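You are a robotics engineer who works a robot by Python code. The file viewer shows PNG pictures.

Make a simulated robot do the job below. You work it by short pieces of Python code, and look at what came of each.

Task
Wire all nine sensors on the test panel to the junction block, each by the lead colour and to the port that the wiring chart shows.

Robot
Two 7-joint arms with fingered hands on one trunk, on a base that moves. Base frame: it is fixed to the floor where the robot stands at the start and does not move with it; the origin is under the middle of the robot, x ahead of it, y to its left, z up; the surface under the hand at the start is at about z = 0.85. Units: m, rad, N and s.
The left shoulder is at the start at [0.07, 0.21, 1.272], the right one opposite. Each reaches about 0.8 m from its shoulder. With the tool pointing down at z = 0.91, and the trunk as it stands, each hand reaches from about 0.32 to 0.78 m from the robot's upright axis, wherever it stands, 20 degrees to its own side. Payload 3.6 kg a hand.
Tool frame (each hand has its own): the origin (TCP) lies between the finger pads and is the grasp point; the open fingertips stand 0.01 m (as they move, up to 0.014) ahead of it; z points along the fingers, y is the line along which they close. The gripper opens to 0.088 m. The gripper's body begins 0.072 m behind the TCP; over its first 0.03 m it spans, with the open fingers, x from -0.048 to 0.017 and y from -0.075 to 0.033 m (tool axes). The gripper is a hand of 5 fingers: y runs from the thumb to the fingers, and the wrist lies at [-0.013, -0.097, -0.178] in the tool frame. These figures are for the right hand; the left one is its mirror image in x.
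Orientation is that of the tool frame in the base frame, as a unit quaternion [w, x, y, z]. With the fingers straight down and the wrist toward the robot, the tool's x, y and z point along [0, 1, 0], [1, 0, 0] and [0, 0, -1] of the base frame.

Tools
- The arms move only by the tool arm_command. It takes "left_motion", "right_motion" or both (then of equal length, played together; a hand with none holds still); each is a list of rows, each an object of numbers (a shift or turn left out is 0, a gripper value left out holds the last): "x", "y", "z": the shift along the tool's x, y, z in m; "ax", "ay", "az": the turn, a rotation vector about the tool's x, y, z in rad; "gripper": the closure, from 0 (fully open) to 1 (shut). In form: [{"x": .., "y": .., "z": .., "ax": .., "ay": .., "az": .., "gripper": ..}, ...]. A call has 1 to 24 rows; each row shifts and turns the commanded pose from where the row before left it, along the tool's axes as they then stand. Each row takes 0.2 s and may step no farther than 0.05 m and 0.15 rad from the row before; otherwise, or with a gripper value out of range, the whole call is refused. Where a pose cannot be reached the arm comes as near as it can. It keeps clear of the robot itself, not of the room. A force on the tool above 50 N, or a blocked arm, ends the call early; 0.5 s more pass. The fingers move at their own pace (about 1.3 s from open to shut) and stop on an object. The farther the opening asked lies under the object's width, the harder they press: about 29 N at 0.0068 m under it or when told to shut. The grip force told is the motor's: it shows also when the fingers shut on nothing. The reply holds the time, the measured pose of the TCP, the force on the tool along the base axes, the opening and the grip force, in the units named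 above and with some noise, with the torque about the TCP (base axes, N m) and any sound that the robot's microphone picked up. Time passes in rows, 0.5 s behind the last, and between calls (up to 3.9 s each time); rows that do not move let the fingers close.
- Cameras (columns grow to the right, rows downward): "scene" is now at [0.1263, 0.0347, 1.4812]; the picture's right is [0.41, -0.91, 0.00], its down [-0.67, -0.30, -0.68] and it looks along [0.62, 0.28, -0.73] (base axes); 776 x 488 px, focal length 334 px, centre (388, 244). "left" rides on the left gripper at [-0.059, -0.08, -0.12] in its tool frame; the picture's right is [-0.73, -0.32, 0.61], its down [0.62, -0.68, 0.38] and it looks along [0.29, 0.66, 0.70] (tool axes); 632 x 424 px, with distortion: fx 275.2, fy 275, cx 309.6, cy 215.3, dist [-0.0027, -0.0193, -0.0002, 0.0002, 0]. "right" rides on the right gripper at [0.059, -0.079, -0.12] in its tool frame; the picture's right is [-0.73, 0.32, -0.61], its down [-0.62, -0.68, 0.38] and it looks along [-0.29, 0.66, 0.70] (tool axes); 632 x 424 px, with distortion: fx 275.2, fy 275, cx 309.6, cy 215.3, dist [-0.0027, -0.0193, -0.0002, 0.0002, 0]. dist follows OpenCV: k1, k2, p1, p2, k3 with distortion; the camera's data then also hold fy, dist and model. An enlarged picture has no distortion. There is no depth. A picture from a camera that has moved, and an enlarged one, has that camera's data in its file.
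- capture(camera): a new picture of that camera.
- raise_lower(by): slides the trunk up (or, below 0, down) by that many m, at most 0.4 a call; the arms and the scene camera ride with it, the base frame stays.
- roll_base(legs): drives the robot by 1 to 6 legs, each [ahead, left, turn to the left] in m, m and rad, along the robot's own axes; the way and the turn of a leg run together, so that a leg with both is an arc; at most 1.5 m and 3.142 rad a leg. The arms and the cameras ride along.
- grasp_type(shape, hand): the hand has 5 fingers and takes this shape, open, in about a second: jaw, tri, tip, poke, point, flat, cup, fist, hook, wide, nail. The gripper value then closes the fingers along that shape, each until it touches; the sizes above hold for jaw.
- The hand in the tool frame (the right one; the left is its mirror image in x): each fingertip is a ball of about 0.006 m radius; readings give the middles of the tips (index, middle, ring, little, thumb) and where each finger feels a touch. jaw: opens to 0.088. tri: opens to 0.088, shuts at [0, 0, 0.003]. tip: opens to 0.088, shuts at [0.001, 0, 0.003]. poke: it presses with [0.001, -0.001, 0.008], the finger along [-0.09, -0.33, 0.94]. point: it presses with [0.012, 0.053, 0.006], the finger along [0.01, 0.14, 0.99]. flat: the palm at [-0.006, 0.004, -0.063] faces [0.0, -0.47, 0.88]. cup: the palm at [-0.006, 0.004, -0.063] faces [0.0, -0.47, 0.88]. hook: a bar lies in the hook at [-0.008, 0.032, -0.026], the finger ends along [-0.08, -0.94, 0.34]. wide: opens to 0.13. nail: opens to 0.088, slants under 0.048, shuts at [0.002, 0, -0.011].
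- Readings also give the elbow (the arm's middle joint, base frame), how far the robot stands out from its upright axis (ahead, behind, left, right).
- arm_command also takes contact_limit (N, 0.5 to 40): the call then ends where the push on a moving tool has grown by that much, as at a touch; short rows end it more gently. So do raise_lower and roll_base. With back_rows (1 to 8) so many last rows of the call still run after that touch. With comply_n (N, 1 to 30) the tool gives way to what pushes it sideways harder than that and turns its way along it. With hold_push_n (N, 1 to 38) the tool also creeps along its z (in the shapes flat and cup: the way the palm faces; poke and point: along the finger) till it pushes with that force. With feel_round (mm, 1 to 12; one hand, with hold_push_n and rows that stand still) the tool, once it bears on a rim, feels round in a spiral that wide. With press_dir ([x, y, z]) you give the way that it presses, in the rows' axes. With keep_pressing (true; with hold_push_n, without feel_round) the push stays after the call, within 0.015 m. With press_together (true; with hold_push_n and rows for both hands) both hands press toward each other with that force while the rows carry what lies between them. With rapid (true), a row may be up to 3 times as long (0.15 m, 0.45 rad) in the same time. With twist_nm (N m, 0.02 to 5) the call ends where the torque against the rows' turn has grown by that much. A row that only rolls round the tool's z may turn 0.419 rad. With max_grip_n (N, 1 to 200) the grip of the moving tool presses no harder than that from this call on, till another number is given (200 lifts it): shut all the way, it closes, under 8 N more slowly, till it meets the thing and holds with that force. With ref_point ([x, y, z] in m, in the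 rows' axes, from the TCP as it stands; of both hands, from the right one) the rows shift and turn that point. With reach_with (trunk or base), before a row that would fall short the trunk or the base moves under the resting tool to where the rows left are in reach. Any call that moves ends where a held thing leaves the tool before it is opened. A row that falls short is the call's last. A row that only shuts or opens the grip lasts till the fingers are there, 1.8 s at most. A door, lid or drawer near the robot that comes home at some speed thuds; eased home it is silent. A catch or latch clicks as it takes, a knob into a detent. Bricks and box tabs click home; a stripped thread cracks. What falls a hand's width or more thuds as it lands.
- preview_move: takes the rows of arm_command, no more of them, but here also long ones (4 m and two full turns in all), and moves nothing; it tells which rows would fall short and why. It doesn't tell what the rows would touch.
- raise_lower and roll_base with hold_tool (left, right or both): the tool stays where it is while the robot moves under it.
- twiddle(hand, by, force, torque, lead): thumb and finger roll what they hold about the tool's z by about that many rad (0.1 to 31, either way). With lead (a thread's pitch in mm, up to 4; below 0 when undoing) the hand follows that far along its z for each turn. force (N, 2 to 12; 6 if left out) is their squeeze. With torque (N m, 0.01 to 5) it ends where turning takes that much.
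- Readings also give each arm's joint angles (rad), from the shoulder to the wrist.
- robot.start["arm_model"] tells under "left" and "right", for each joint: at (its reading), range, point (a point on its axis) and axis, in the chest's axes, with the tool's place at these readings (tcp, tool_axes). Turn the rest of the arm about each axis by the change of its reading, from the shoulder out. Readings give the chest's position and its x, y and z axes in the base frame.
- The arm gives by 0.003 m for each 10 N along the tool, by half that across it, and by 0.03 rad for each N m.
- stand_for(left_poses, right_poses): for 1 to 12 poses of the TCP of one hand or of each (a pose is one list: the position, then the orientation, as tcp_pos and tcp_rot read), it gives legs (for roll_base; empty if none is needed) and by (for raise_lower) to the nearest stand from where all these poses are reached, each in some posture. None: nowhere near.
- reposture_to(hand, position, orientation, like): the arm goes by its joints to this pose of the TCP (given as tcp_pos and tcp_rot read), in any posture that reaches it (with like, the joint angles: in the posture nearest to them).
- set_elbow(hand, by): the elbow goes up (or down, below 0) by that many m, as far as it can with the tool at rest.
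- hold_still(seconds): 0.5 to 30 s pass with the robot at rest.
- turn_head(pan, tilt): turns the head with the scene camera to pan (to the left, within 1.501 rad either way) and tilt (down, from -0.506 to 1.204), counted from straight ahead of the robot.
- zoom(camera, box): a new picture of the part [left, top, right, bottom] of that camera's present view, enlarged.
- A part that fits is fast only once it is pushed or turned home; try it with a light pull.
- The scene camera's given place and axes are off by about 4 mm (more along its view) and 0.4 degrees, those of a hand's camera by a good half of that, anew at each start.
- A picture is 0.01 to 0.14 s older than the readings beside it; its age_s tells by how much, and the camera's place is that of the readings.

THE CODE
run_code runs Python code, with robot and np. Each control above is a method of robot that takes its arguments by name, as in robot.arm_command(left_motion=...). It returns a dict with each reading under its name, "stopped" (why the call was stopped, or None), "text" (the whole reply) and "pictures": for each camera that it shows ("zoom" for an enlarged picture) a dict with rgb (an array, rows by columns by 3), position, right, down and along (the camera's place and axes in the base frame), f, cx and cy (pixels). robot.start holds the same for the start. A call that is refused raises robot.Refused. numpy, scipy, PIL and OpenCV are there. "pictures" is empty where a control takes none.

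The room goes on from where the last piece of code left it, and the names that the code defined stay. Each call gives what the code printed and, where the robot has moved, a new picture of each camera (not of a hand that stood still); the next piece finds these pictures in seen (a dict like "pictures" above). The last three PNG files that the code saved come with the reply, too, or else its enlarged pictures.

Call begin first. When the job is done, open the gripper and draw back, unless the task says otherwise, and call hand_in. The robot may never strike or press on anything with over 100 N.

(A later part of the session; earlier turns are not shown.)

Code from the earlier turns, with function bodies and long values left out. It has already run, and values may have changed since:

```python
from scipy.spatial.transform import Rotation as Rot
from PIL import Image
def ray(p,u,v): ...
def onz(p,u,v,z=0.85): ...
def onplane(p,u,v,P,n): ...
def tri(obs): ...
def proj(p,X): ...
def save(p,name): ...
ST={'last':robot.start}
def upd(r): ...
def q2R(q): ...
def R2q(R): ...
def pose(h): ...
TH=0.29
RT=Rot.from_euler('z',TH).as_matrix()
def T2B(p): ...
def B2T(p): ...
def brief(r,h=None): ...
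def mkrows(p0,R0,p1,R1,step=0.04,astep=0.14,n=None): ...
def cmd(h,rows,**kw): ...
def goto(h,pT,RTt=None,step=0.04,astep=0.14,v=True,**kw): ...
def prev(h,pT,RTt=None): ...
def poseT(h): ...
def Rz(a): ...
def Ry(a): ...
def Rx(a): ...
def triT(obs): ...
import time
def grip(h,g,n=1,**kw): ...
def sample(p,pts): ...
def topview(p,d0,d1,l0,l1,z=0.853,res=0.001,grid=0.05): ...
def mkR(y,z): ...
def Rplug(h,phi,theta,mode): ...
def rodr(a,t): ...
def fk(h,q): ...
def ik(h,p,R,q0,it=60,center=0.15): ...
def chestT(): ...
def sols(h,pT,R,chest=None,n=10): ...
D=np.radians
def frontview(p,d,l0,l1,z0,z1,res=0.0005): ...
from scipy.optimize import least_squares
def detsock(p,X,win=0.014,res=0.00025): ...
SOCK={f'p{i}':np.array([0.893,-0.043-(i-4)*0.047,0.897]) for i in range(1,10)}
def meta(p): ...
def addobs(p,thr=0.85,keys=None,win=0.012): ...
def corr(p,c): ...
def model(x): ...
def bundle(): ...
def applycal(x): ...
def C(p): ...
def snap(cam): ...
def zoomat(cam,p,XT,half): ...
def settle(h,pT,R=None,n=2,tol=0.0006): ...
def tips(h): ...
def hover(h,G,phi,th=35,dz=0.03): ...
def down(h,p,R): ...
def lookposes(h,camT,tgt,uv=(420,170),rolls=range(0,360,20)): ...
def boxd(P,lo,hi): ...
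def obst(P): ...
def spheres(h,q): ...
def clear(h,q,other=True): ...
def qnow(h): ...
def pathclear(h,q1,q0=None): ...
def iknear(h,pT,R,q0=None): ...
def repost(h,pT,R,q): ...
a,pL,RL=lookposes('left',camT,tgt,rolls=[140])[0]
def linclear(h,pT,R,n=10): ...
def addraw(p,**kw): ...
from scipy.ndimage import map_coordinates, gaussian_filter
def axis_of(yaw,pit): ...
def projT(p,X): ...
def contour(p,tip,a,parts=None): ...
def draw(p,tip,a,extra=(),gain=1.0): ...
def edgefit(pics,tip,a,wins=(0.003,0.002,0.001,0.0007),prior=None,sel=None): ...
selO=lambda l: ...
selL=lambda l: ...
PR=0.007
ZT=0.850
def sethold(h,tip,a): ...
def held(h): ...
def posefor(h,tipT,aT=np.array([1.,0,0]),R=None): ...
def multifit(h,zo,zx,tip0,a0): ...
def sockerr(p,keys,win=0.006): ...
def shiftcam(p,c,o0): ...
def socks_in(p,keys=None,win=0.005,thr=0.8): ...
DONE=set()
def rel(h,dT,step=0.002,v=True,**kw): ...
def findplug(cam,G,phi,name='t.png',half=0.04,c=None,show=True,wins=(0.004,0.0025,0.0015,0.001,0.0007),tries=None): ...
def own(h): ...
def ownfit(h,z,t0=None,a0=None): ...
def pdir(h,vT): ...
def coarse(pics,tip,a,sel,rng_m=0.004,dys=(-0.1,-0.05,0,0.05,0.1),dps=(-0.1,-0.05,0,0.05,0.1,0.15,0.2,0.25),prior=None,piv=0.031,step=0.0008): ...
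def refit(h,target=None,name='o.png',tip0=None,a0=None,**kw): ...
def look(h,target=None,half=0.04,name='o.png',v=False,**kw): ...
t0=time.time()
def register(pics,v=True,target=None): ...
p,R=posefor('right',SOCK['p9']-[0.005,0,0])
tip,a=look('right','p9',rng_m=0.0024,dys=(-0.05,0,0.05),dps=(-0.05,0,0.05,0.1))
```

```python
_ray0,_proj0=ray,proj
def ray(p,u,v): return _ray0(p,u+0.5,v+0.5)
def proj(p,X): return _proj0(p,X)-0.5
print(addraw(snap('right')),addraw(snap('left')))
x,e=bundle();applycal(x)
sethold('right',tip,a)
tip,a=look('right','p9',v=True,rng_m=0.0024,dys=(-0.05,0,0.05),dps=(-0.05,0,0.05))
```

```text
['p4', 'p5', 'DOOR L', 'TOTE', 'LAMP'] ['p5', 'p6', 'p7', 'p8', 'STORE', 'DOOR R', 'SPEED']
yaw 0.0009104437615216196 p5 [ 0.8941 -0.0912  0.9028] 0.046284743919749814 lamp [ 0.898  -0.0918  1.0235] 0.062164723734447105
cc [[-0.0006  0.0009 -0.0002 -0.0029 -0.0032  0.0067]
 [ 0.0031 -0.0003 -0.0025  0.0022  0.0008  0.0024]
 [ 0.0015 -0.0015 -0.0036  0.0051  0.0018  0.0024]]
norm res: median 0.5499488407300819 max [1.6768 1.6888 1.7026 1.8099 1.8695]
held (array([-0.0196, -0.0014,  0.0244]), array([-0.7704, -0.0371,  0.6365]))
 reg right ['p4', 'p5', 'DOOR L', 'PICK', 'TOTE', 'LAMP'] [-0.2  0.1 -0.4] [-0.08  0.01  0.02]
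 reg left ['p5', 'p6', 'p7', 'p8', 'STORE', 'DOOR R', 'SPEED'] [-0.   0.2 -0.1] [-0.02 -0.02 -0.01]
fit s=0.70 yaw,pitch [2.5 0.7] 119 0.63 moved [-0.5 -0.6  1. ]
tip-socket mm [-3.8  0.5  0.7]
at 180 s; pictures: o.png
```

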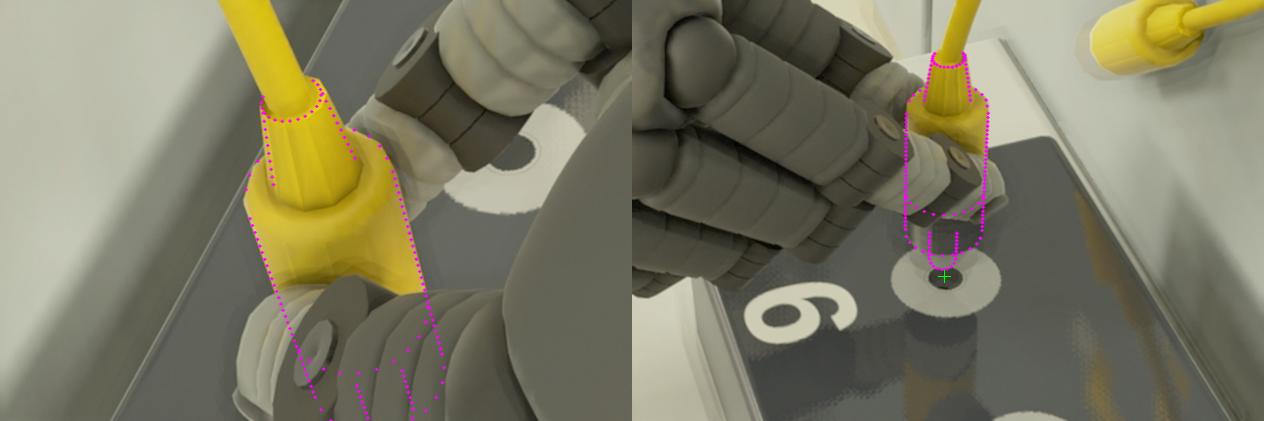

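```python
sethold('right',tip,a)
def extra(r):
    known=set(robot.start.keys())|{'left_mean force','right_mean force','left_touch','right_touch'}
    return {k:r[k] for k in r if k not in known and 'joints allow' not in k}
ims=[]
for i in range(8):
    p,R=poseT('right');e_l=held('right')[0]-SOCK['p9']
    rows=mkrows(T2B(p),RT@R,T2B(p+[0.002,0,0]),RT@R,n=2)+[{}]*3
    r=cmd('right',rows,contact_limit=6)
    F=B2T(r.get('right_mean force',r['right_force']))
    print(((held('right')[0]-SOCK['p9'])*1000).round(1),F.round(1),r['right_gripper_force'],r['stopped'],extra(r))
    z=robot.zoom(camera='left',box=[365,160,471,231])['pictures']['zoom'];ims.append(z['rgb'][:,170:480])
    if r['stopped'] or F[0]<-4: break
while len(ims)%4: ims.append(ims[-1]*0)
Image.fromarray(np.vstack([np.hstack(ims[i:i+4]) for i in range(0,len(ims),4)])).save('o.png')
```

```text
held (array([-0.0198, -0.0019,  0.0233]), array([-0.7743, -0.0359,  0.6319]))
[-1.7  1.2  0.8] [-0.   0.3 -0.1] 5.7 None {}
[0.9 1.2 0.4] [ 0.   0.3 -0.2] 5.5 None {}
[2.3 0.5 1.4] [-1.9  0.3 -0.4] 4.9 None {}
[4.  0.5 0.4] [-2.2  0.5 -0.4] 12.0 None {}
[ 4.4 -0.1  0.4] [-4.   0.3 -0. ] 11.8 None {}
[5.5 0.4 1.9] [-5.5  0.4 -0.1] 12.2 None {}
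at 188 s; pictures: scene, right, o.png
```

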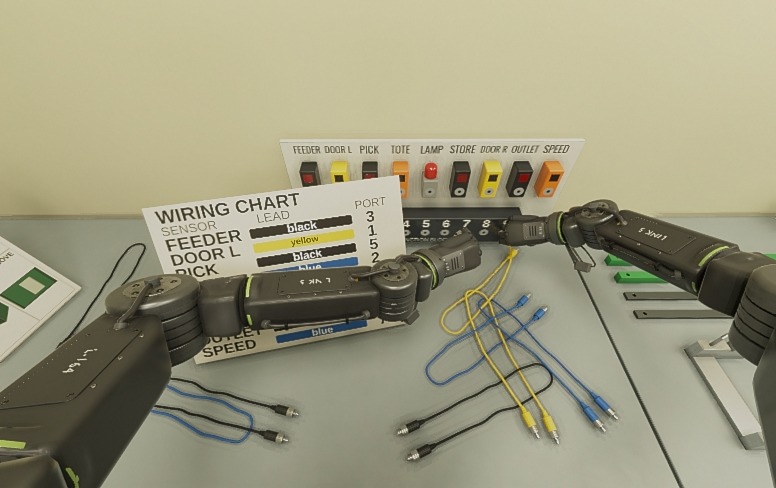

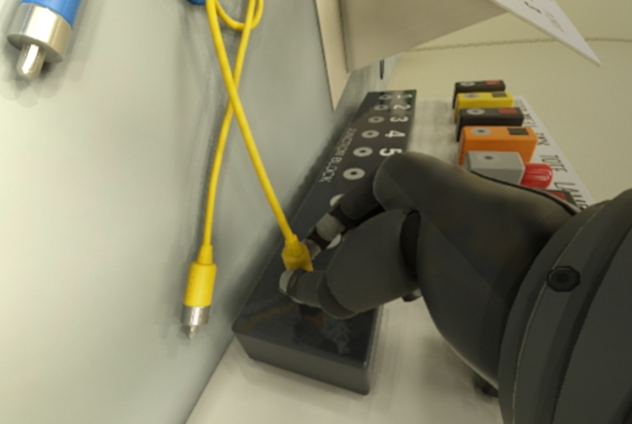

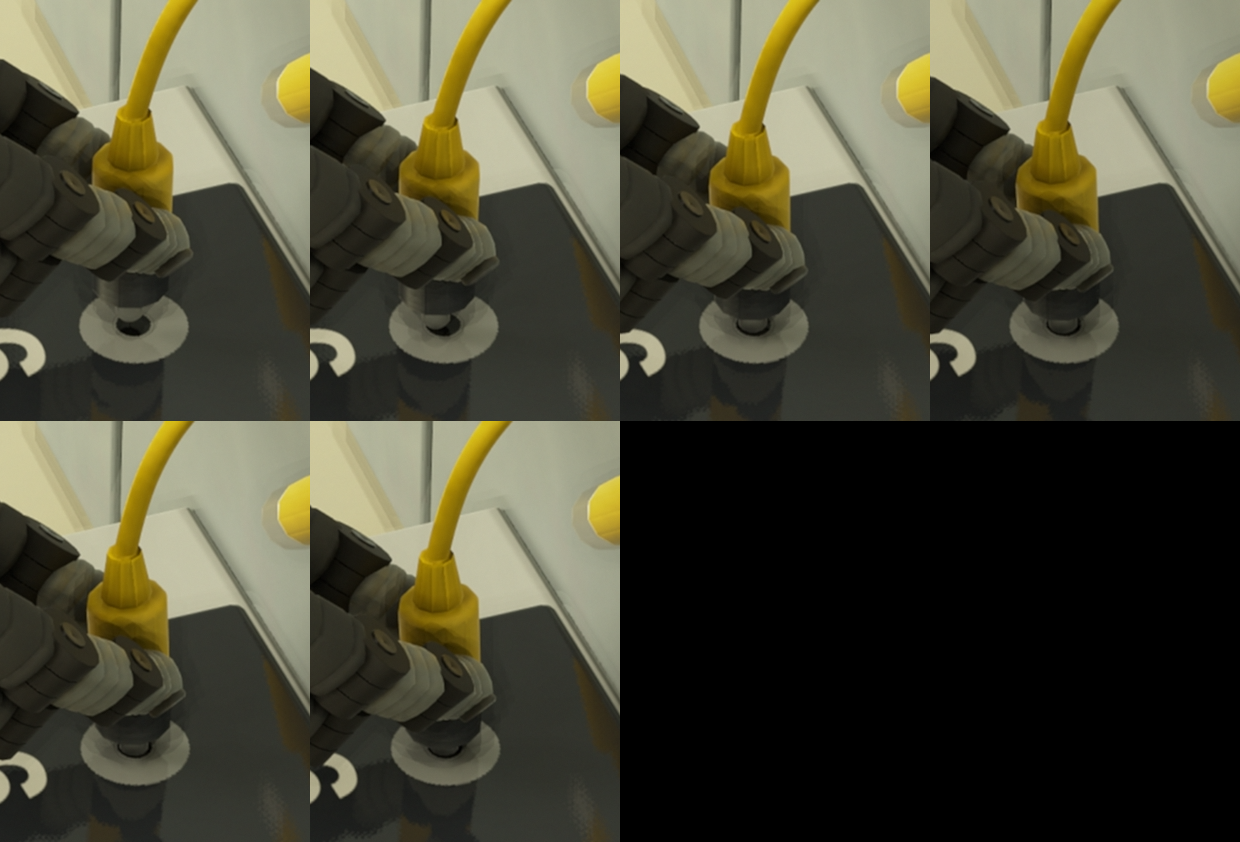

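```python
ims=[]
for i in range(8):
    p,R=poseT('right')
    rows=mkrows(T2B(p),RT@R,T2B(p+[0.0015,0,0]),RT@R,n=2)+[{}]*3
    r=cmd('right',rows,contact_limit=8)
    F=B2T(r.get('right_mean force',r['right_force']))
    print(((held('right')[0]-SOCK['p9'])*1000).round(1),F.round(1),r['right_gripper_force'],r['stopped'],extra(r),r['right_fingertips'][0],r['right_fingertips'][4],[t is not None for t in r.get('right_touch',[])])
    z=robot.zoom(camera='left',box=[365,160,471,231])['pictures']['zoom'];ims.append(z['rgb'][:,170:480])
    if r['stopped'] or F[0]<-11: break
while len(ims)%4: ims.append(ims[-1]*0)
Image.fromarray(np.vstack([np.hstack(ims[i:i+4]) for i in range(0,len(ims),4)])).save('o.png')
```

```text
[ 8.5 -0.6  1. ] [-5.6 -0.9  0.3] 12.6 None {} [0.0069, 0.009, 0.0041] [0.0011, -0.0107, 0.0023] [True, False, False, False, True]
[7.5 1.8 0.8] [-7.6  1.  -0.3] 11.5 None {} [0.0011, 0.0102, 0.0029] [0.0029, -0.0098, 0.0015] [True, False, False, False, True]
[10.2  1.   0.5] [-9.2  1.2 -0. ] 11.7 None {} [0.0029, 0.0099, 0.0042] [0.0029, -0.0098, 0.0015] [True, False, False, False, True]
[ 9.7 -1.3  2.3] [-10.5   0.3  -0.1] 12.5 None {} [0.0029, 0.0099, 0.0042] [0.0029, -0.0098, 0.0015] [True, False, False, False, True]
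[13.1  2.1  2. ] [-9.6  1.2 -0.8] 12.3 None {'heard': 'snap'} [0.001, 0.0101, 0.0035] [0.0029, -0.0098, 0.0015] [True, False, False, False, True]
[12.5  1.1  0.1] [-10.3   1.3  -0.2] 12.1 None {} [0.003, 0.0103, 0.0038] [0.0029, -0.0098, 0.0015] [True, False, False, False, True]
[13.9 -0.2  1.6] [-13.7   2.1  -0.1] 11.4 None {} [0.003, 0.0103, 0.0038] [0.0029, -0.0098, 0.0015] [True, False, False, False, True]
at 197 s; pictures: scene, right, o.png
```

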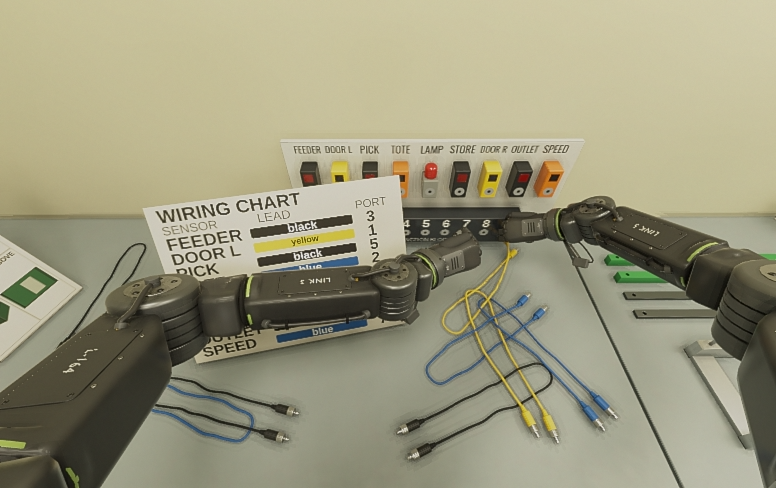

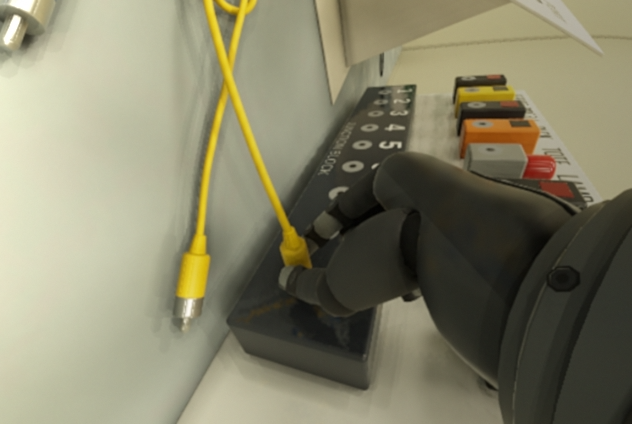

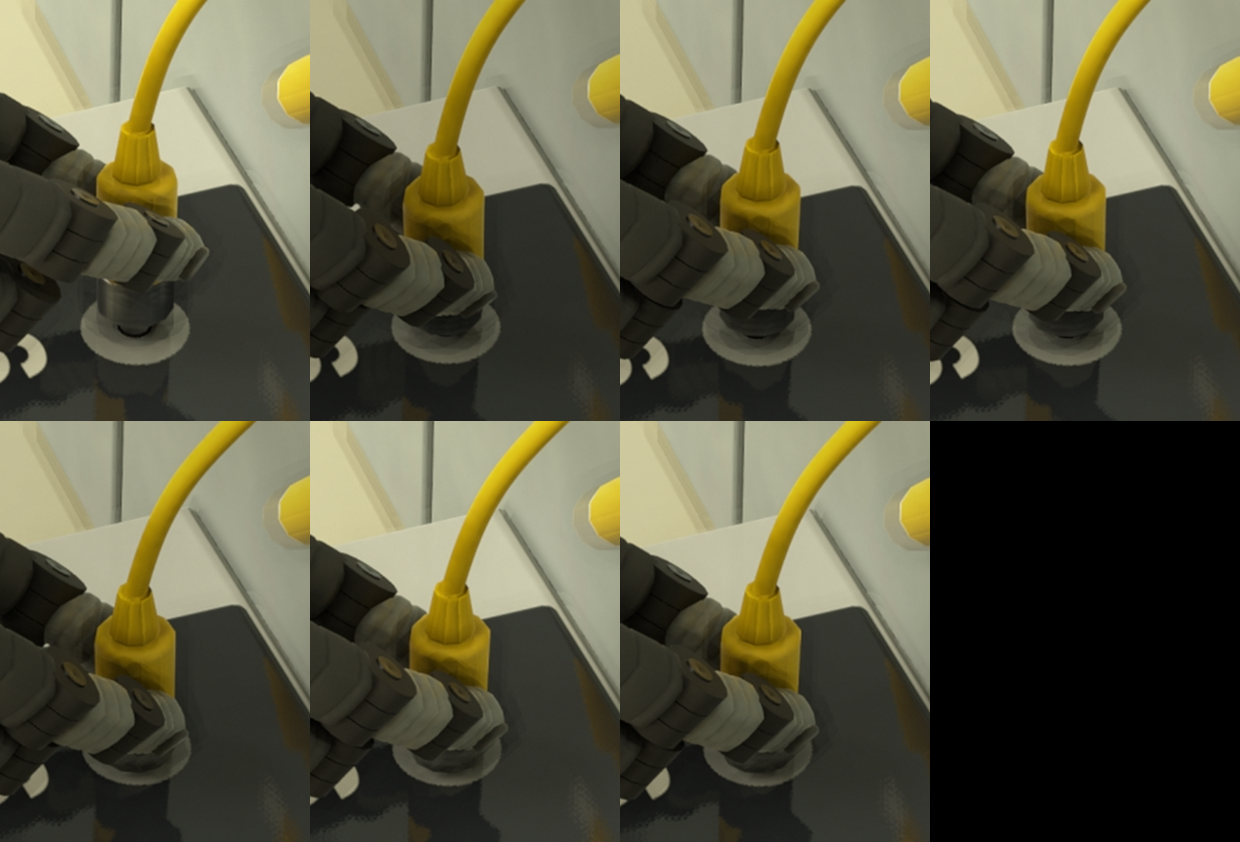

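```python
def step(h,dT,n=2,still=3,**kw):
    p,R=poseT(h);r=cmd(h,mkrows(T2B(p),RT@R,T2B(p+np.array(dT)),RT@R,n=n)+[{}]*still,**kw)
    return r,B2T(r.get(h+'_mean force',r[h+'_force']))
for i in range(8):
    r,F=step('right',[-0.002,0,0])
    print(((held('right')[0]-SOCK['p9'])*1000).round(1),F.round(1),r['right_gripper_force'],r['stopped'],extra(r))
    if F[0]>2.0: break
r,F=step('right',[0.001,0,0]);print(F)
r=grip('right',0.68,3);print(extra(r))
r=rel('right',[-0.025,0,0.035],step=0.01)
upd(robot.hold_still(seconds=0.5))
def seated(key,cams=('left','right'),name='o.png'):
    X=SOCK[key];zs=[]
    for cam in cams:
        c=snap(cam);z=zoomat(cam,c,X-[0.015,0,0],0.035)
        if z is not None: zs.append(shiftcam(z,register([c,z],False),None))
    a0=np.array([1.,0,0]);t0=X+[0.0095,0,0]
    sel=lambda l:(l[:,0]!=0)&(l[:,0]!=7)
    prior=lambda t,a:((t-a*0.0095-X)[1:])/0.0003
    t,a,n,q=edgefit(zs,t0,a0,wins=(0.002,0.001,0.0006),sel=[sel]*len(zs),prior=prior)
    print('seated',key,'depth mm',((t-X)*1000).round(1),np.degrees([np.arctan2(a[1],a[0]),np.arcsin(a[2])]).round(1),n,round(q,2))
    Image.fromarray(np.hstack([draw(z,t,a,gain=1.5)[:421] for z in zs])).save(name)
DONE.add('p9');seated('p9')
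```

```text
[13.4 -0.   1.7] [-10.6   1.1   0.1] 12.2 None {}
[12.9  0.1  0.7] [-7.8  1.7 -0. ] 11.6 None {}
[11.8  0.6  0.9] [-3.8  1.7 -0.4] 12.4 None {}
[10.3  0.8 -0.1] [-1.7  1.5 -1.2] 11.9 None {}
[9.7 0.4 0.3] [ 0.2  2.4 -1.9] 12.0 None {}
[10.1  1.  -0.1] [ 4.5  1.8 -2.4] 12.6 None {}
[ 2.9584  0.8913 -1.92  ]
{}
t=208.0 stop=None
 right T=[ 0.8491 -0.2783  0.944 ] F=[-0.6 -0.5  0. ] w=0.0301 g=0.1 q=[1.318, 0.939, -1.765, 1.255, -0.593, 0.564, 0.871]
  right joints allow a turn about the tool's z of: [2.793, -2.967]
  err [-0.0002 -0.0022  0.    ] 0.2
seated p9 depth mm [10.   0.2 -0.4] [ 1.7 -1.5] 254 0.61
at 209 s; pictures: scene, right, o.png
```

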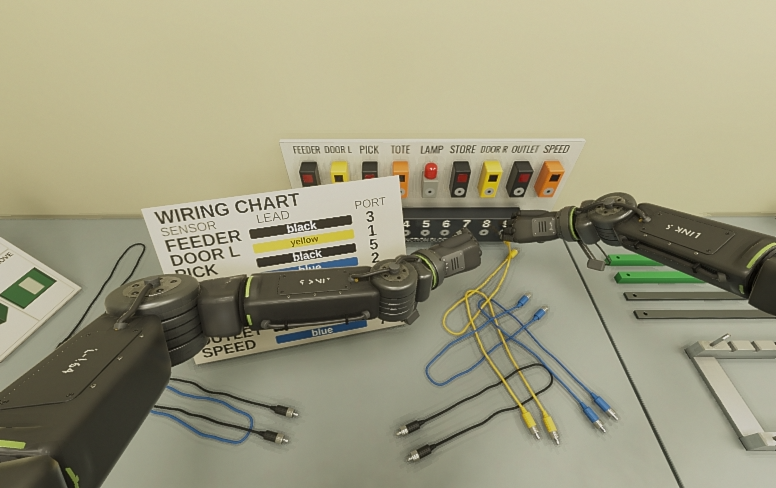

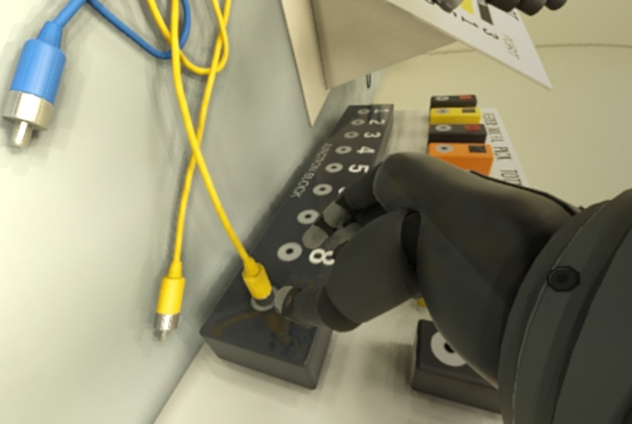

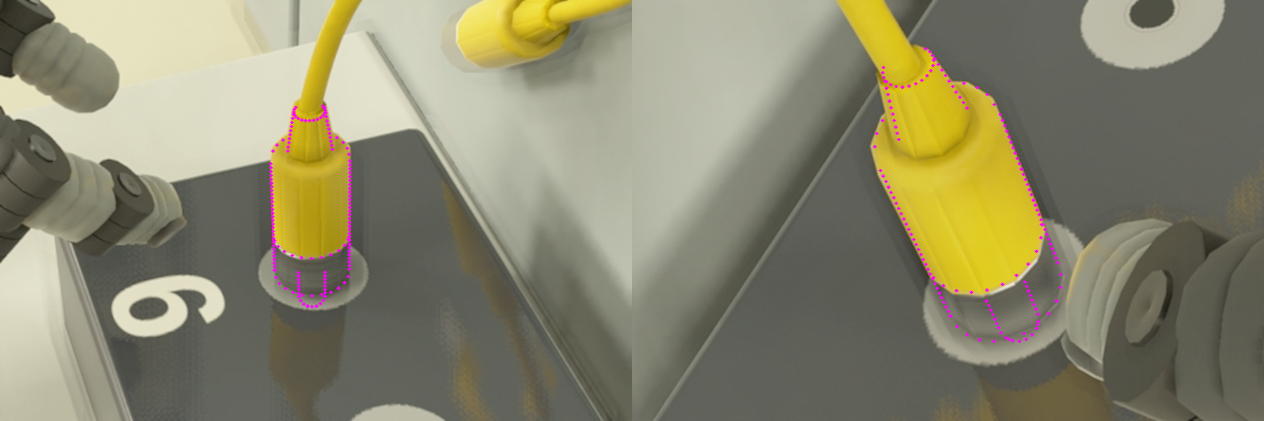

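```python
r=goto('right',[0.72,-0.36,1.10],Rplug('right',0,D(20),'m'),v=False)
r=goto('left',[0.70,-0.05,1.2],RL,v=False);brief(r)
upd(robot.turn_head(pan=1.45,tilt=0.9));s1=snap('scene')
upd(robot.turn_head(pan=-0.3,tilt=0.9));s2=snap('scene')
z=zoomat('scene',s2,[0.67,-0.2,0.853],0.27);save(z,'z.png')
Image.fromarray(topview(s1,-0.4,0.8,0.3,1.2,res=0.0015,grid=0.1)).save('t0.png')
```

```text
t=212.3 stop=None
 left T=[ 0.7019 -0.049   1.1983] F=[-0.1  0.4 -0.5] w=0.0803 g=0.1 q=[1.471, 0.654, -1.494, 2.32, 0.262, -0.855, 0.216]
 right T=[ 0.7187 -0.3562  1.0975] F=[ 0.5 -0.2  0.4] w=0.0301 g=0.1 q=[2.002, 1.361, -2.065, 1.667, -0.88, 1.058, 1.55]
  left joints allow a turn about the tool's z of: [2.967, -1.92]
at 216 s; pictures: scene, right, left, z.png, t0.png
```

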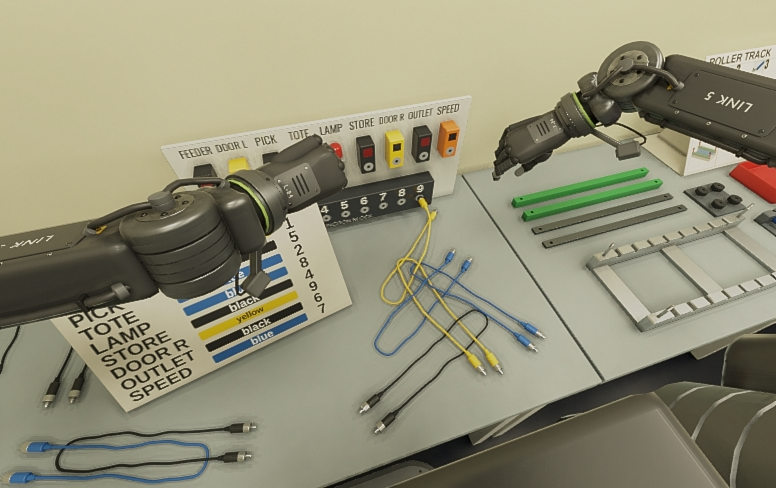

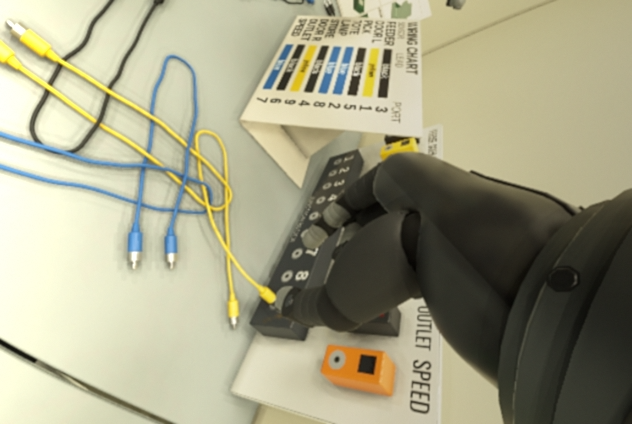

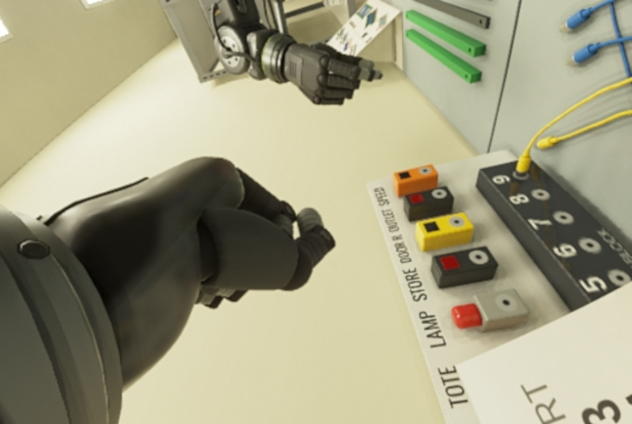

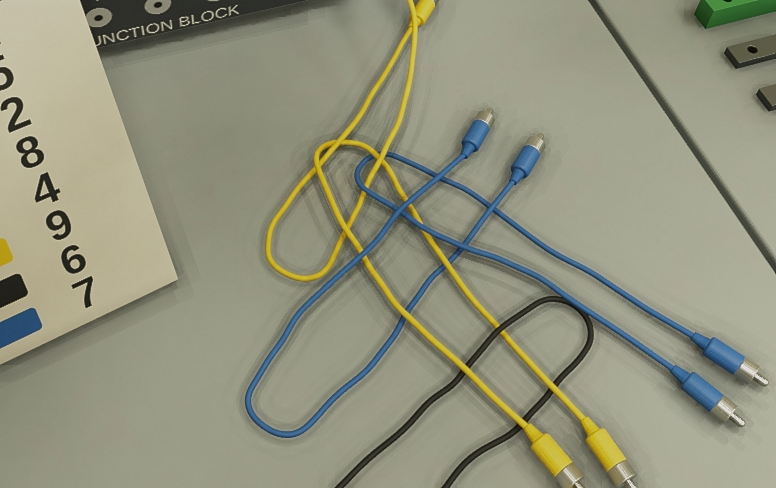

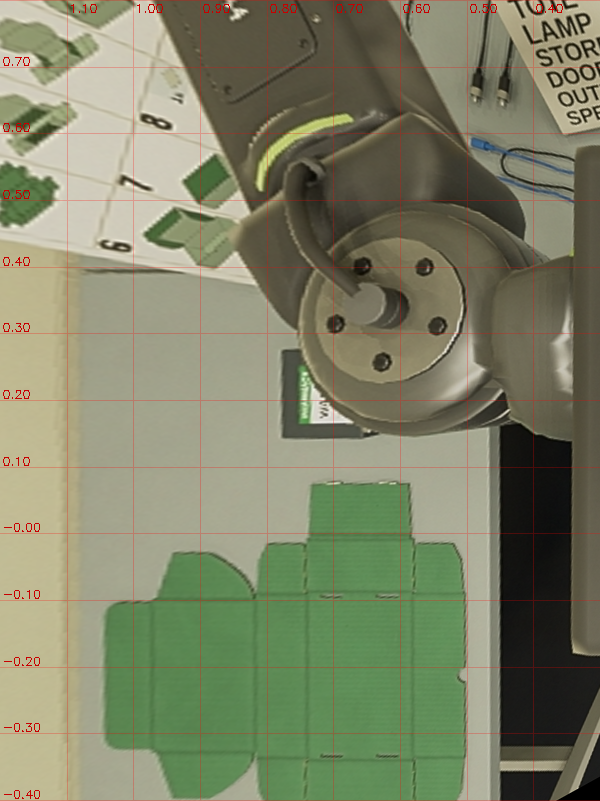

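```python
selA=lambda l:np.ones(len(l),bool)
def findplug(cam,G,phi,name='t.png',half=0.045,c=None,rng_m=0.008,dph=15,v=True,sel=selA):
    c=snap(cam) if c is None else c
    G3=np.array([G[0],G[1],ZT+PR]);z=zoomat(cam,c,G3,half)
    sc=z['f']/np.linalg.norm(B2T(z['position'])-G3)
    im=gaussian_filter(np.sqrt(z['rgb'].astype(np.float32)+8),(max(1,sc*0.0005),max(1,sc*0.0005),0));gy,gx=np.gradient(im,axis=(0,1));gx*=sc*0.001;gy*=sc*0.001
    ax=np.arange(-rng_m,rng_m+1e-6,0.0008);sh=np.stack(np.meshgrid(ax,ax,[0.],indexing='ij'),-1).reshape(-1,3);best=(-1,)
    duv=projT(z,G3+sh)-projT(z,G3);H,W=gx.shape[:2]
    for ph in np.arange(phi-dph,phi+dph+0.1,3):
        a=axis_of(D(ph),0);t1=G3+a*0.030
        P,Tn,lab=contour(z,t1,a);ok=sel(lab);P=P[ok];Tn=Tn[ok];uv=projT(z,P);t=projT(z,P+Tn*0.0005)-uv;t/=np.linalg.norm(t,axis=1)[:,None]+1e-9;nn=np.c_[-t[:,1],t[:,0]]
        U=np.rint(uv[None]+duv[:,None]).astype(int);u=U[...,0].clip(0,W-1);vv=U[...,1].clip(0,H-1)
        gn=np.linalg.norm(gx[vv,u]*nn[None,:,0,None]+gy[vv,u]*nn[None,:,1,None],axis=2);gt=np.linalg.norm(gx[vv,u]*t[None,:,0,None]+gy[vv,u]*t[None,:,1,None],axis=2)
        s=np.clip(gn-gt,0,3).mean(1)/3;k=s.argmax()
        if s[k]>best[0]: best=(s[k],t1+sh[k],a)
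    prior=lambda t,a:np.array([(t[2]-ZT-PR)/0.0001,(t[2]-a[2]*0.04-ZT-PR)/0.0001]*4)
    t,a,n,q=edgefit([z],best[1],best[2],wins=(0.0012,0.0008),prior=prior,sel=[sel])
    g=t-a*0.030;ph=np.degrees(np.arctan2(a[1],a[0]))
    if v: print('plug',cam,g.round(4),round(ph,1),'score',round(float(best[0]),2),n,round(q,2))
    ST['fim']=draw(z,t,a,gain=1.3);ST['fscore']=float(best[0])
    if name: Image.fromarray(ST['fim']).save(name)
    return g[:2],ph
def robT():
    x,y,th=ST['last']['robot x, y, heading'];p=B2T([x,y,0]);return np.array([p[0],p[1],th-TH])
def baseto(d,l,th=0.0,**kw):
    c=robT();v=Rz(-c[2])@np.array([d-c[0],l-c[1],0]);legs=[[float(v[0]),float(v[1]),0.0]]
    if abs(th-c[2])>0.02: legs.append([0.0,0.0,float(th-c[2])])
    r=upd(robot.roll_base(legs=legs,**kw));print('base',robT(),r['stopped'],extra(r));return r
PL={'A1':([0.622,0.635],180),'A2':([0.622,0.595],180),'B1':([0.667,0.49],175),'B2':([0.665,0.45],175)}
r=baseto(0.10,0.14)
for k,(g,ph) in PL.items():
    for mode in 'mi':
        R=Rplug('left',D(ph),0,mode)
        print(k,mode,[(q.round(1),round(m,2),el.round(2),clear('left',q)) for q,m,el in sols('left',[g[0],g[1],0.86],R,n=8)[:2]])
for mode in 'mi':
    for g in ([0.34,0.68],[0.34,0.55]):
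        print(g,mode,[(q.round(1),round(m,2),el.round(2),clear('left',q)) for q,m,el in sols('left',[g[0],g[1],0.86],Rplug('left',D(180),0,mode),n=8)[:2]])
upd(robot.turn_head(pan=0.55,tilt=0.9));print(qnow('left'))
```

```text
base [0.1024 0.1362 0.003 ] None {}
A1 m [(array([ 0.8, -0.1,  1.1,  1.1, -1.3, -1. ,  0.8]), np.float64(0.26), array([0.41, 0.33, 1.07]), (0.034, 'table')), (array([ 1.3, -0.2,  1.9,  1.2,  1.2,  0.6, -2.3]), np.float64(0.24), array([0.46, 0.32, 1.17]), (0.034, 'table'))]
A1 i []
A2 m [(array([ 1.4, -0.2,  2.1,  1.2,  1. ,  0.5, -2.1]), np.float64(0.17), array([0.46, 0.3 , 1.2 ]), (0.034, 'table')), (array([ 0.8, -0.3,  1.1,  1.2, -1.3, -1. ,  0.9]), np.float64(0.15), array([0.4 , 0.29, 1.08]), (0.034, 'table'))]
A2 i []
B1 m [(array([ 1.4,  0.6, -2.1,  1.2, -2. ,  1.3, -0.8]), np.float64(0.11), array([0.43, 0.49, 1.21]), (-0.004, 'chart')), (array([ 0.7, -0.3,  0.7,  1.2, -1.2, -1.3,  1.1]), np.float64(0.11), array([0.38, 0.27, 1.06]), (-0.004, 'chart'))]
B1 i []
B2 m [(array([ 0.7, -0.3,  0.6,  1.2, -1.2, -1.3,  1.1]), np.float64(0.06), array([0.37, 0.26, 1.05]), (-0.015, 'chart'))]
B2 i []
[0.34, 0.68] m [(array([ 0.4,  1.7, -1.4,  2. ,  0.5, -1.1,  2.5]), np.float64(0.29), array([0.17, 0.65, 1.28]), (0.034, 'table')), (array([ 0.9, -0.2,  1.9,  2. , -0.5, -0.9, -0.5]), np.float64(0.19), array([0.41, 0.31, 1.08]), (0.034, 'table'))]
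[0.34, 0.55] m [(array([ 1.5, -0.3,  2.5,  2.3, -0. , -0.6, -1.2]), np.float64(0.06), array([0.46, 0.26, 1.21]), (0.034, 'table'))]
[0.34, 0.68] i [(array([-0.1,  1.6, -0.8,  1.2, -0.6,  1.2,  0.7]), np.float64(0.23), array([0.19, 0.65, 1.24]), (0.034, 'table')), (array([ 2.9,  1.6,  2.5,  1.2, -0.6,  1.2,  0.7]), np.float64(0.05), array([0.19, 0.65, 1.24]), (0.034, 'table'))]
[0.34, 0.55] i [(array([ 0. ,  1.7, -1. ,  1.8, -0.7,  0.8,  1. ]), np.float64(0.65), array([0.19, 0.65, 1.28]), (0.034, 'table')), (array([-0.9,  1.1,  0.4,  1.8,  1.8, -1.2, -1.8]), np.float64(0.18), array([0.09, 0.62, 1.17]), (0.034, 'table'))]
[ 1.461  0.654 -1.491  2.32   0.25  -0.853  0.222]
at 220 s; pictures: scene, right, left
```

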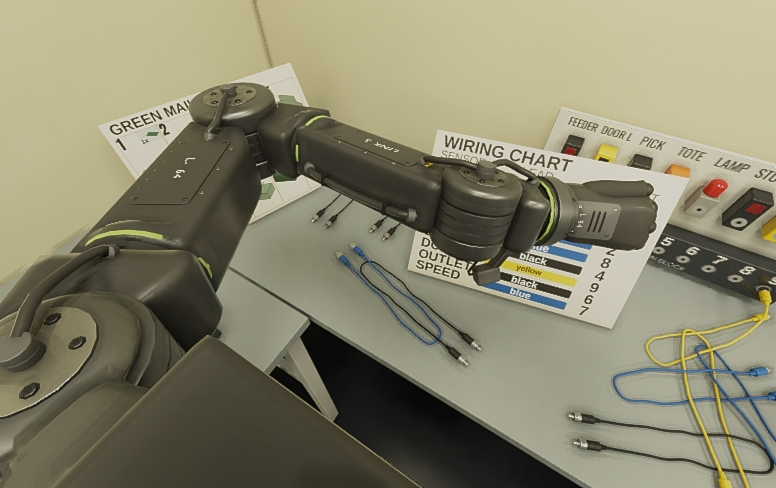

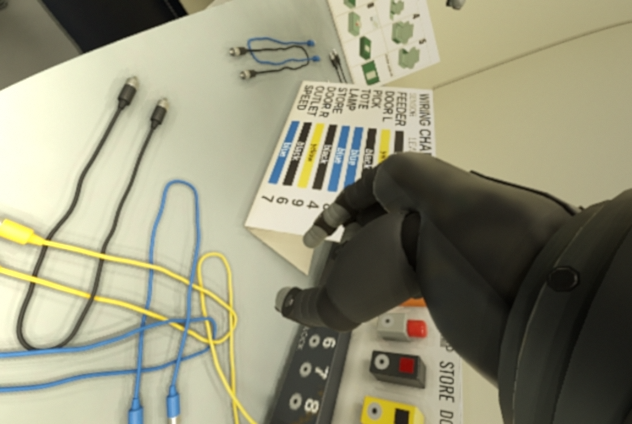

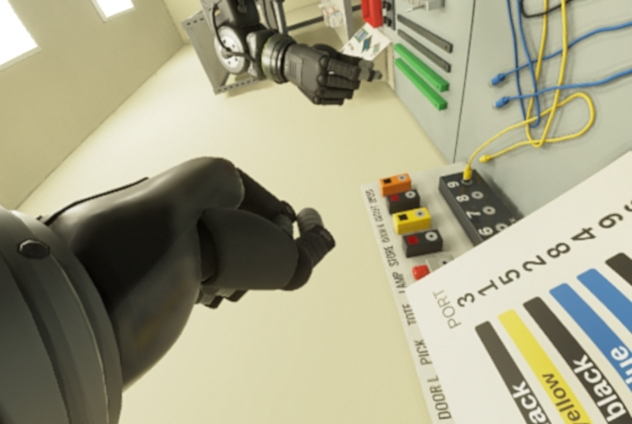

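```python
import copy
class at_stand:
    def __init__(s,d,l,z=None,th=0): s.a=(d,l,z,th)
    def __enter__(s):
        s.old=ST['last'];d,l,z,th=s.a;z=s.old['chest position'][2] if z is None else z
        ST['last']={**s.old,'chest position':list(T2B([d,l,z])),'chest axes':(RT@Rz(th)).T.tolist()}
    def __exit__(s,*a): ST['last']=s.old
for st in ((0.30,0.15,1.27),(0.26,0.15,1.2)):
  with at_stand(*st):
    print(st)
    for k,(g,ph) in list(PL.items())+[('tA',([0.36,0.68],180)),('tB',([0.36,0.55],180))]:
        R=Rplug('left',D(ph),0,'i')
        print('  ',k,[(q.round(1),round(float(m),2),el.round(2),clear('left',q,False)) for q,m,el in sols('left',[g[0],g[1],0.86],R,n=8)[:2]])
```

```text
(0.3, 0.15, 1.27)
   A1 [(array([ 0.5,  1.4, -1.2,  1.3, -0.8,  1.2,  1. ]), 0.25, array([0.41, 0.66, 1.21]), (0.03, 'mailer')), (array([ 0.1,  1.4, -0.6,  1.3,  2.2, -1.2, -2.1]), 0.17, array([0.4 , 0.66, 1.19]), (0.03, 'mailer'))]
   A2 [(array([ 0.4,  1.4, -1. ,  1.4, -0.9,  1.1,  1.1]), 0.34, array([0.4 , 0.66, 1.22]), (0.034, 'table')), (array([-0.1,  1.4, -0.5,  1.5,  2.1, -1.2, -1.9]), 0.26, array([0.39, 0.66, 1.19]), (0.034, 'table'))]
   B1 [(array([ 0.7,  1.3, -1.3,  1.6, -1.1,  1. ,  1.4]), 0.41, array([0.45, 0.65, 1.19]), (0.034, 'table')), (array([ 1.6,  0.1,  2.5,  1.6,  1.4,  1.3, -0.1]), 0.09, array([0.67, 0.4 , 1.27]), (0.034, 'table'))]
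   B2 [(array([ 0.8,  1.3, -1.4,  1.7, -1.1,  0.9,  1.6]), 0.5, array([0.46, 0.64, 1.19]), (0.034, 'table')), (array([ 0.5,  1.2, -1. ,  1.7,  1.9, -1. , -1.5]), 0.4, array([0.44, 0.64, 1.17]), (0.034, 'table'))]
   tA [(array([-0.1,  1.8, -1.5,  1.5,  0. ,  0.9, -0. ]), 0.47, array([0.37, 0.66, 1.31]), (0.034, 'table')), (array([ 2.4,  1.3,  2.1,  1.5,  0.3,  1. , -0.2]), 0.45, array([0.41, 0.66, 1.3 ]), (0.034, 'table'))]
   tB [(array([-0.2,  1.9, -1.4,  2. ,  0.1,  0.5, -0.1]), 0.5, array([0.38, 0.66, 1.33]), (0.034, 'table')), (array([ 2.4,  1.2,  2.1,  2. ,  0.5,  0.6, -0.4]), 0.47, array([0.43, 0.66, 1.32]), (0.034, 'table'))]
(0.26, 0.15, 1.2)
   A1 [(array([-1. ,  2. ,  0. ,  1.3, -0.2,  1.1,  0.8]), 0.15, array([0.45, 0.64, 1.24]), (0.03, 'mailer')), (array([ 0.9,  1.5, -1.4,  1.3, -0.9,  1.3,  1.2]), 0.11, array([0.38, 0.66, 1.17]), (0.03, 'mailer'))]
   A2 [(array([-0.9,  2. ,  0. ,  1.5, -0.3,  1. ,  0.9]), 0.23, array([0.44, 0.64, 1.25]), (0.034, 'table')), (array([ 0.6,  1.5, -1.1,  1.5, -0.9,  1.2,  1.3]), 0.19, array([0.37, 0.66, 1.16]), (0.034, 'table'))]
   B1 [(array([ 1. ,  1.3, -1.4,  1.6, -1. ,  1.1,  1.5]), 0.29, array([0.42, 0.65, 1.15]), (0.034, 'table')), (array([ 0.9,  1.3, -1.3,  1.6,  2.1, -1.2, -1.6]), 0.25, array([0.42, 0.65, 1.14]), (0.034, 'table'))]
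   B2 [(array([ 1. ,  1.3, -1.4,  1.7, -1.1,  1.1,  1.7]), 0.34, array([0.43, 0.64, 1.14]), (0.034, 'table')), (array([ 0.8,  1.3, -1.2,  1.7,  2. , -1.1, -1.5]), 0.29, array([0.42, 0.64, 1.13]), (0.034, 'table'))]
   tA [(array([-0.1,  2. , -1.4,  1.6, -0. ,  1. ,  0.1]), 0.41, array([0.34, 0.65, 1.3 ]), (0.034, 'table')), (array([ 2.4,  1. ,  2. ,  1.6,  0.5,  1.1, -0.3]), 0.33, array([0.43, 0.64, 1.29]), (0.034, 'table'))]
   tB [(array([ 0.2,  2.1, -1.5,  2.2, -0.3,  0.6,  0.4]), 0.35, array([0.31, 0.64, 1.32]), (0.034, 'table')), (array([ 2.3,  0.9,  2.1,  2.2,  0.8,  0.8, -0.6]), 0.35, array([0.47, 0.61, 1.31]), (0.034, 'table'))]
at 220 s; pictures: none, as the robot has not moved
```

```python
r=goto('right',[0.52,-0.26,1.10],None,v=False)
r=goto('left',[0.56,0.2,1.22],Rplug('left',0,D(25),'m'))
print(clear('left',qnow('left')),clear('right',qnow('right')))
r=baseto(0.30,0.145)
r=upd(robot.grasp_type(shape='tri',hand='left'))
RA=Rplug('left',D(180),0,'i')
print(linclear('left',[0.62,0.5,1.2],RA))
r=goto('left',[0.62,0.5,1.2],RA);print(linclear('left',[0.62,0.63,0.95],RA))
```

```text
t=223.3 stop=None
 left T=[0.5607 0.2001 1.2196] F=[ 0.6 -0.6 -1. ] w=0.0803 g=0.1 q=[1.918, 0.864, -1.564, 2.091, 1.744, -0.942, -0.429]
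  left joints allow a turn about the tool's z of: [2.269, -3.491]
  err [ 0.0007  0.0001 -0.0004] 0.0
(0.253, 'chart') (0.263, 'nbr')
base [0.3007 0.1428 0.003 ] None {}
((0.129, 'chart'), np.float64(0.0), np.float64(0.0495), array([ 0.48,  1.96, -0.39,  1.98,  2.57, -1.41, -1.39]))
t=231.9 stop=None
 left T=[0.6548 0.428  1.2034] F=[-0.  -0.1  0. ] w=0.0815 g=0.1 q=[1.915, 1.546, -1.529, 2.121, 2.251, -1.419, -0.955]
  left hand out of reach, approached as far as the arm can: row 7 (row 7: joint 6 at its end (1 is at the shoulder); short by 0.01 m and 0.017 rad)
  left joints allow a turn about the tool's z of: [0.0, -1.047]
  err [ 0.0348 -0.072   0.0034] 6.6
((0.079, 'mailer'), np.float64(0.01), np.float64(0.0), array([ 0.63,  1.62, -1.15,  1.49,  2.35, -1.25, -2.01]))
at 232 s; pictures: scene, right, left
```

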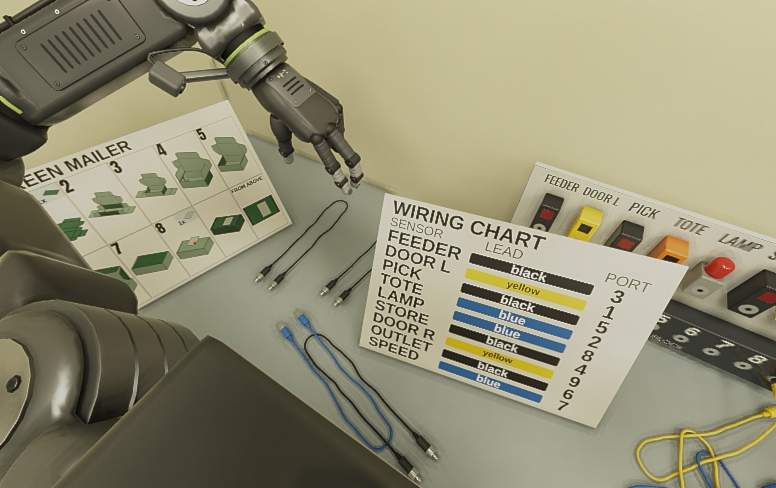

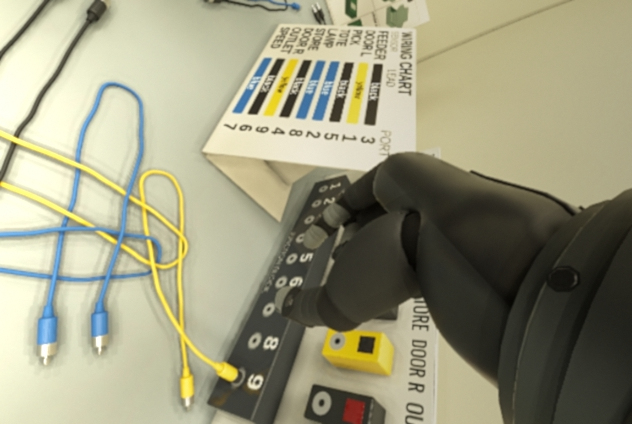

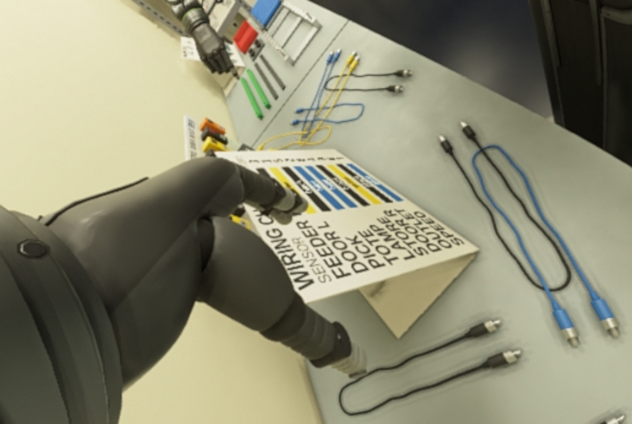

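```python
def okmove(r):
    bad=r['stopped'] or any('out of reach' in k for k in r)
    if bad: print('!!',r['stopped'],extra(r))
    return not bad
r=goto('left',[0.63,0.53,1.05],RA)
print(clear('left',qnow('left')),linclear('left',[0.622,0.635,0.90],RA))
r=grip('left',0.66,2)
r=goto('left',[0.622,0.635,0.90],RA);print(clear('left',qnow('left')))
upd(robot.hold_still(seconds=0.5))
g,ph=findplug('left',*PL['A1'],rng_m=0.012)
```

```text
t=234.2 stop=None
 left T=[0.6548 0.428  1.2036] F=[ 0.2 -0.2  0.3] w=0.0815 g=0.0 q=[1.922, 1.541, -1.522, 2.115, 2.257, -1.428, -0.948]
  left hand out of reach, approached as far as the arm can: row 1 (row 1: joint 6 at its end (1 is at the shoulder); short by 0.037 m and 0.017 rad)
  left joints allow a turn about the tool's z of: [0.0, -1.047]
  err [ 0.0248 -0.102   0.1536] 6.6
(0.138, 'chart') ((0.05, 'mailer'), np.float64(0.01), np.float64(0.0), array([ 0.47,  1.52, -1.06,  1.37,  2.33, -1.21, -2.08]))
t=237.0 stop=None
 left T=[0.6548 0.428  1.2036] F=[ 0.4 -0.1 -0.1] w=0.0269 g=0.0 q=[1.922, 1.541, -1.522, 2.115, 2.257, -1.428, -0.948]
  left hand out of reach, approached as far as the arm can: row 1 (row 1: joint 6 at its end (1 is at the shoulder); short by 0.038 m and 0.017 rad)
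  left joints allow a turn about the tool's z of: [0.0, -1.047]
  err [ 0.0328 -0.207   0.3036] 6.6
(0.138, 'chart')
Traceback (most recent call last):
  File "code59", line 11, in <module>
    g,ph=findplug('left',*PL['A1'],rng_m=0.012)
         ~~~~~~~~^^^^^^^^^^^^^^^^^^^^^^^^^^^^^^
  File "code56", line 6, in findplug
    sc=z['f']/np.linalg.norm(B2T(z['position'])-G3)
       ~^^^^^
TypeError: 'NoneType' object is not subscriptable
at 238 s; pictures: scene, left
```

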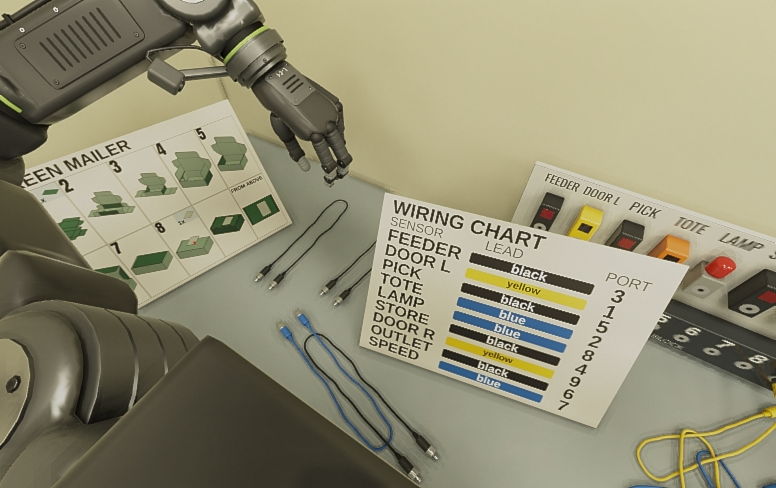

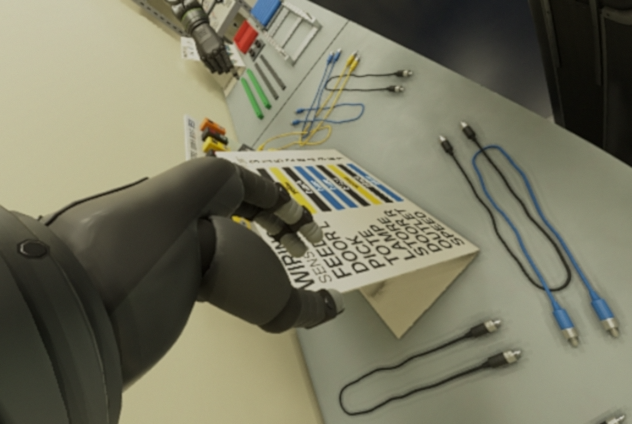

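```python
class Halt(Exception): pass
def go(h,pT,R=None,**kw):
    kw.setdefault('v',False)
    r=goto(h,pT,R,**kw)
    if r['stopped'] or any('out of reach' in k for k in r):
        brief(r,h);raise Halt('move fell short')
    return r
def jmove(h,pT,R,minclear=0.03,n=16,dry=False,prefer=None):
    cands=sols(h,pT,R,n=n);q,e,m,pt=iknear(h,pT,R)
    if e<0.002: cands.append((q,m,None))
    best=None
    for q,m,el in cands:
        pc=pathclear(h,q);sc=min(m,0.6)-0.05*np.abs(q-qnow(h)).max()-(0 if pc[0]>=minclear else 10)-(0.3 if q[2]>0 else 0)+(prefer(q) if prefer else 0)
        if dry: print('  ',q.round(2),round(float(m),2),pc,round(sc,2))
        if best is None or sc>best[0]: best=(sc,q,m,pc)
    if best is None or best[0]<-5: raise Halt(f'no clear posture {best}')
    if dry: return
    r=upd(robot.reposture_to(hand=h,position=[float(v) for v in T2B(pT)],orientation=R2q(RT@R),like=[float(v) for v in best[1]]))
    print('jmove',h,best[1].round(2),round(float(best[2]),2),best[3],'->',qnow(h).round(2),r['stopped'])
    if r['stopped']: raise Halt(r['stopped'])
    return r
jmove('left',[0.62,0.55,1.0],RA,dry=True)
```

```text
[ 0.55  1.75 -0.98  1.86 -0.82  1.13  1.41] 0.28 (0.066, 'chart') 0.13
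   [ 2.18  0.34  2.36  1.86  0.93  1.22 -0.01] 0.19 (0.11, 'mailer') -0.3
   [ 1.12  1.71 -1.46  1.86  2.22 -1.21 -1.66] 0.21 (0.068, 'chart') 0.17
at 238 s; pictures: none, as the robot has not moved
```

```python
jmove('left',[0.62,0.55,1.0],RA,prefer=lambda q:-0.1*abs(q[4]))
go('left',[0.622,0.635,0.90],RA);print(qnow('left'),clear('left',qnow('left')))
upd(robot.hold_still(seconds=0.5))
g,ph=findplug('left',*PL['A1'],rng_m=0.012)
```

```text
jmove left [ 0.01  1.88 -0.6   1.86 -0.61  1.01  1.25] 0.41 (0.085, 'chart') -> [ 0.    1.9  -0.6   1.87 -0.58  0.99  1.23] None
[-0.059  1.482 -0.469  1.37  -0.883  1.251  1.094] (0.049, 'mailer')
plug left [0.6264 0.6292 0.857 ] -179.7 score 0.45 143 0.89
at 244 s; pictures: scene, left, t.png
```

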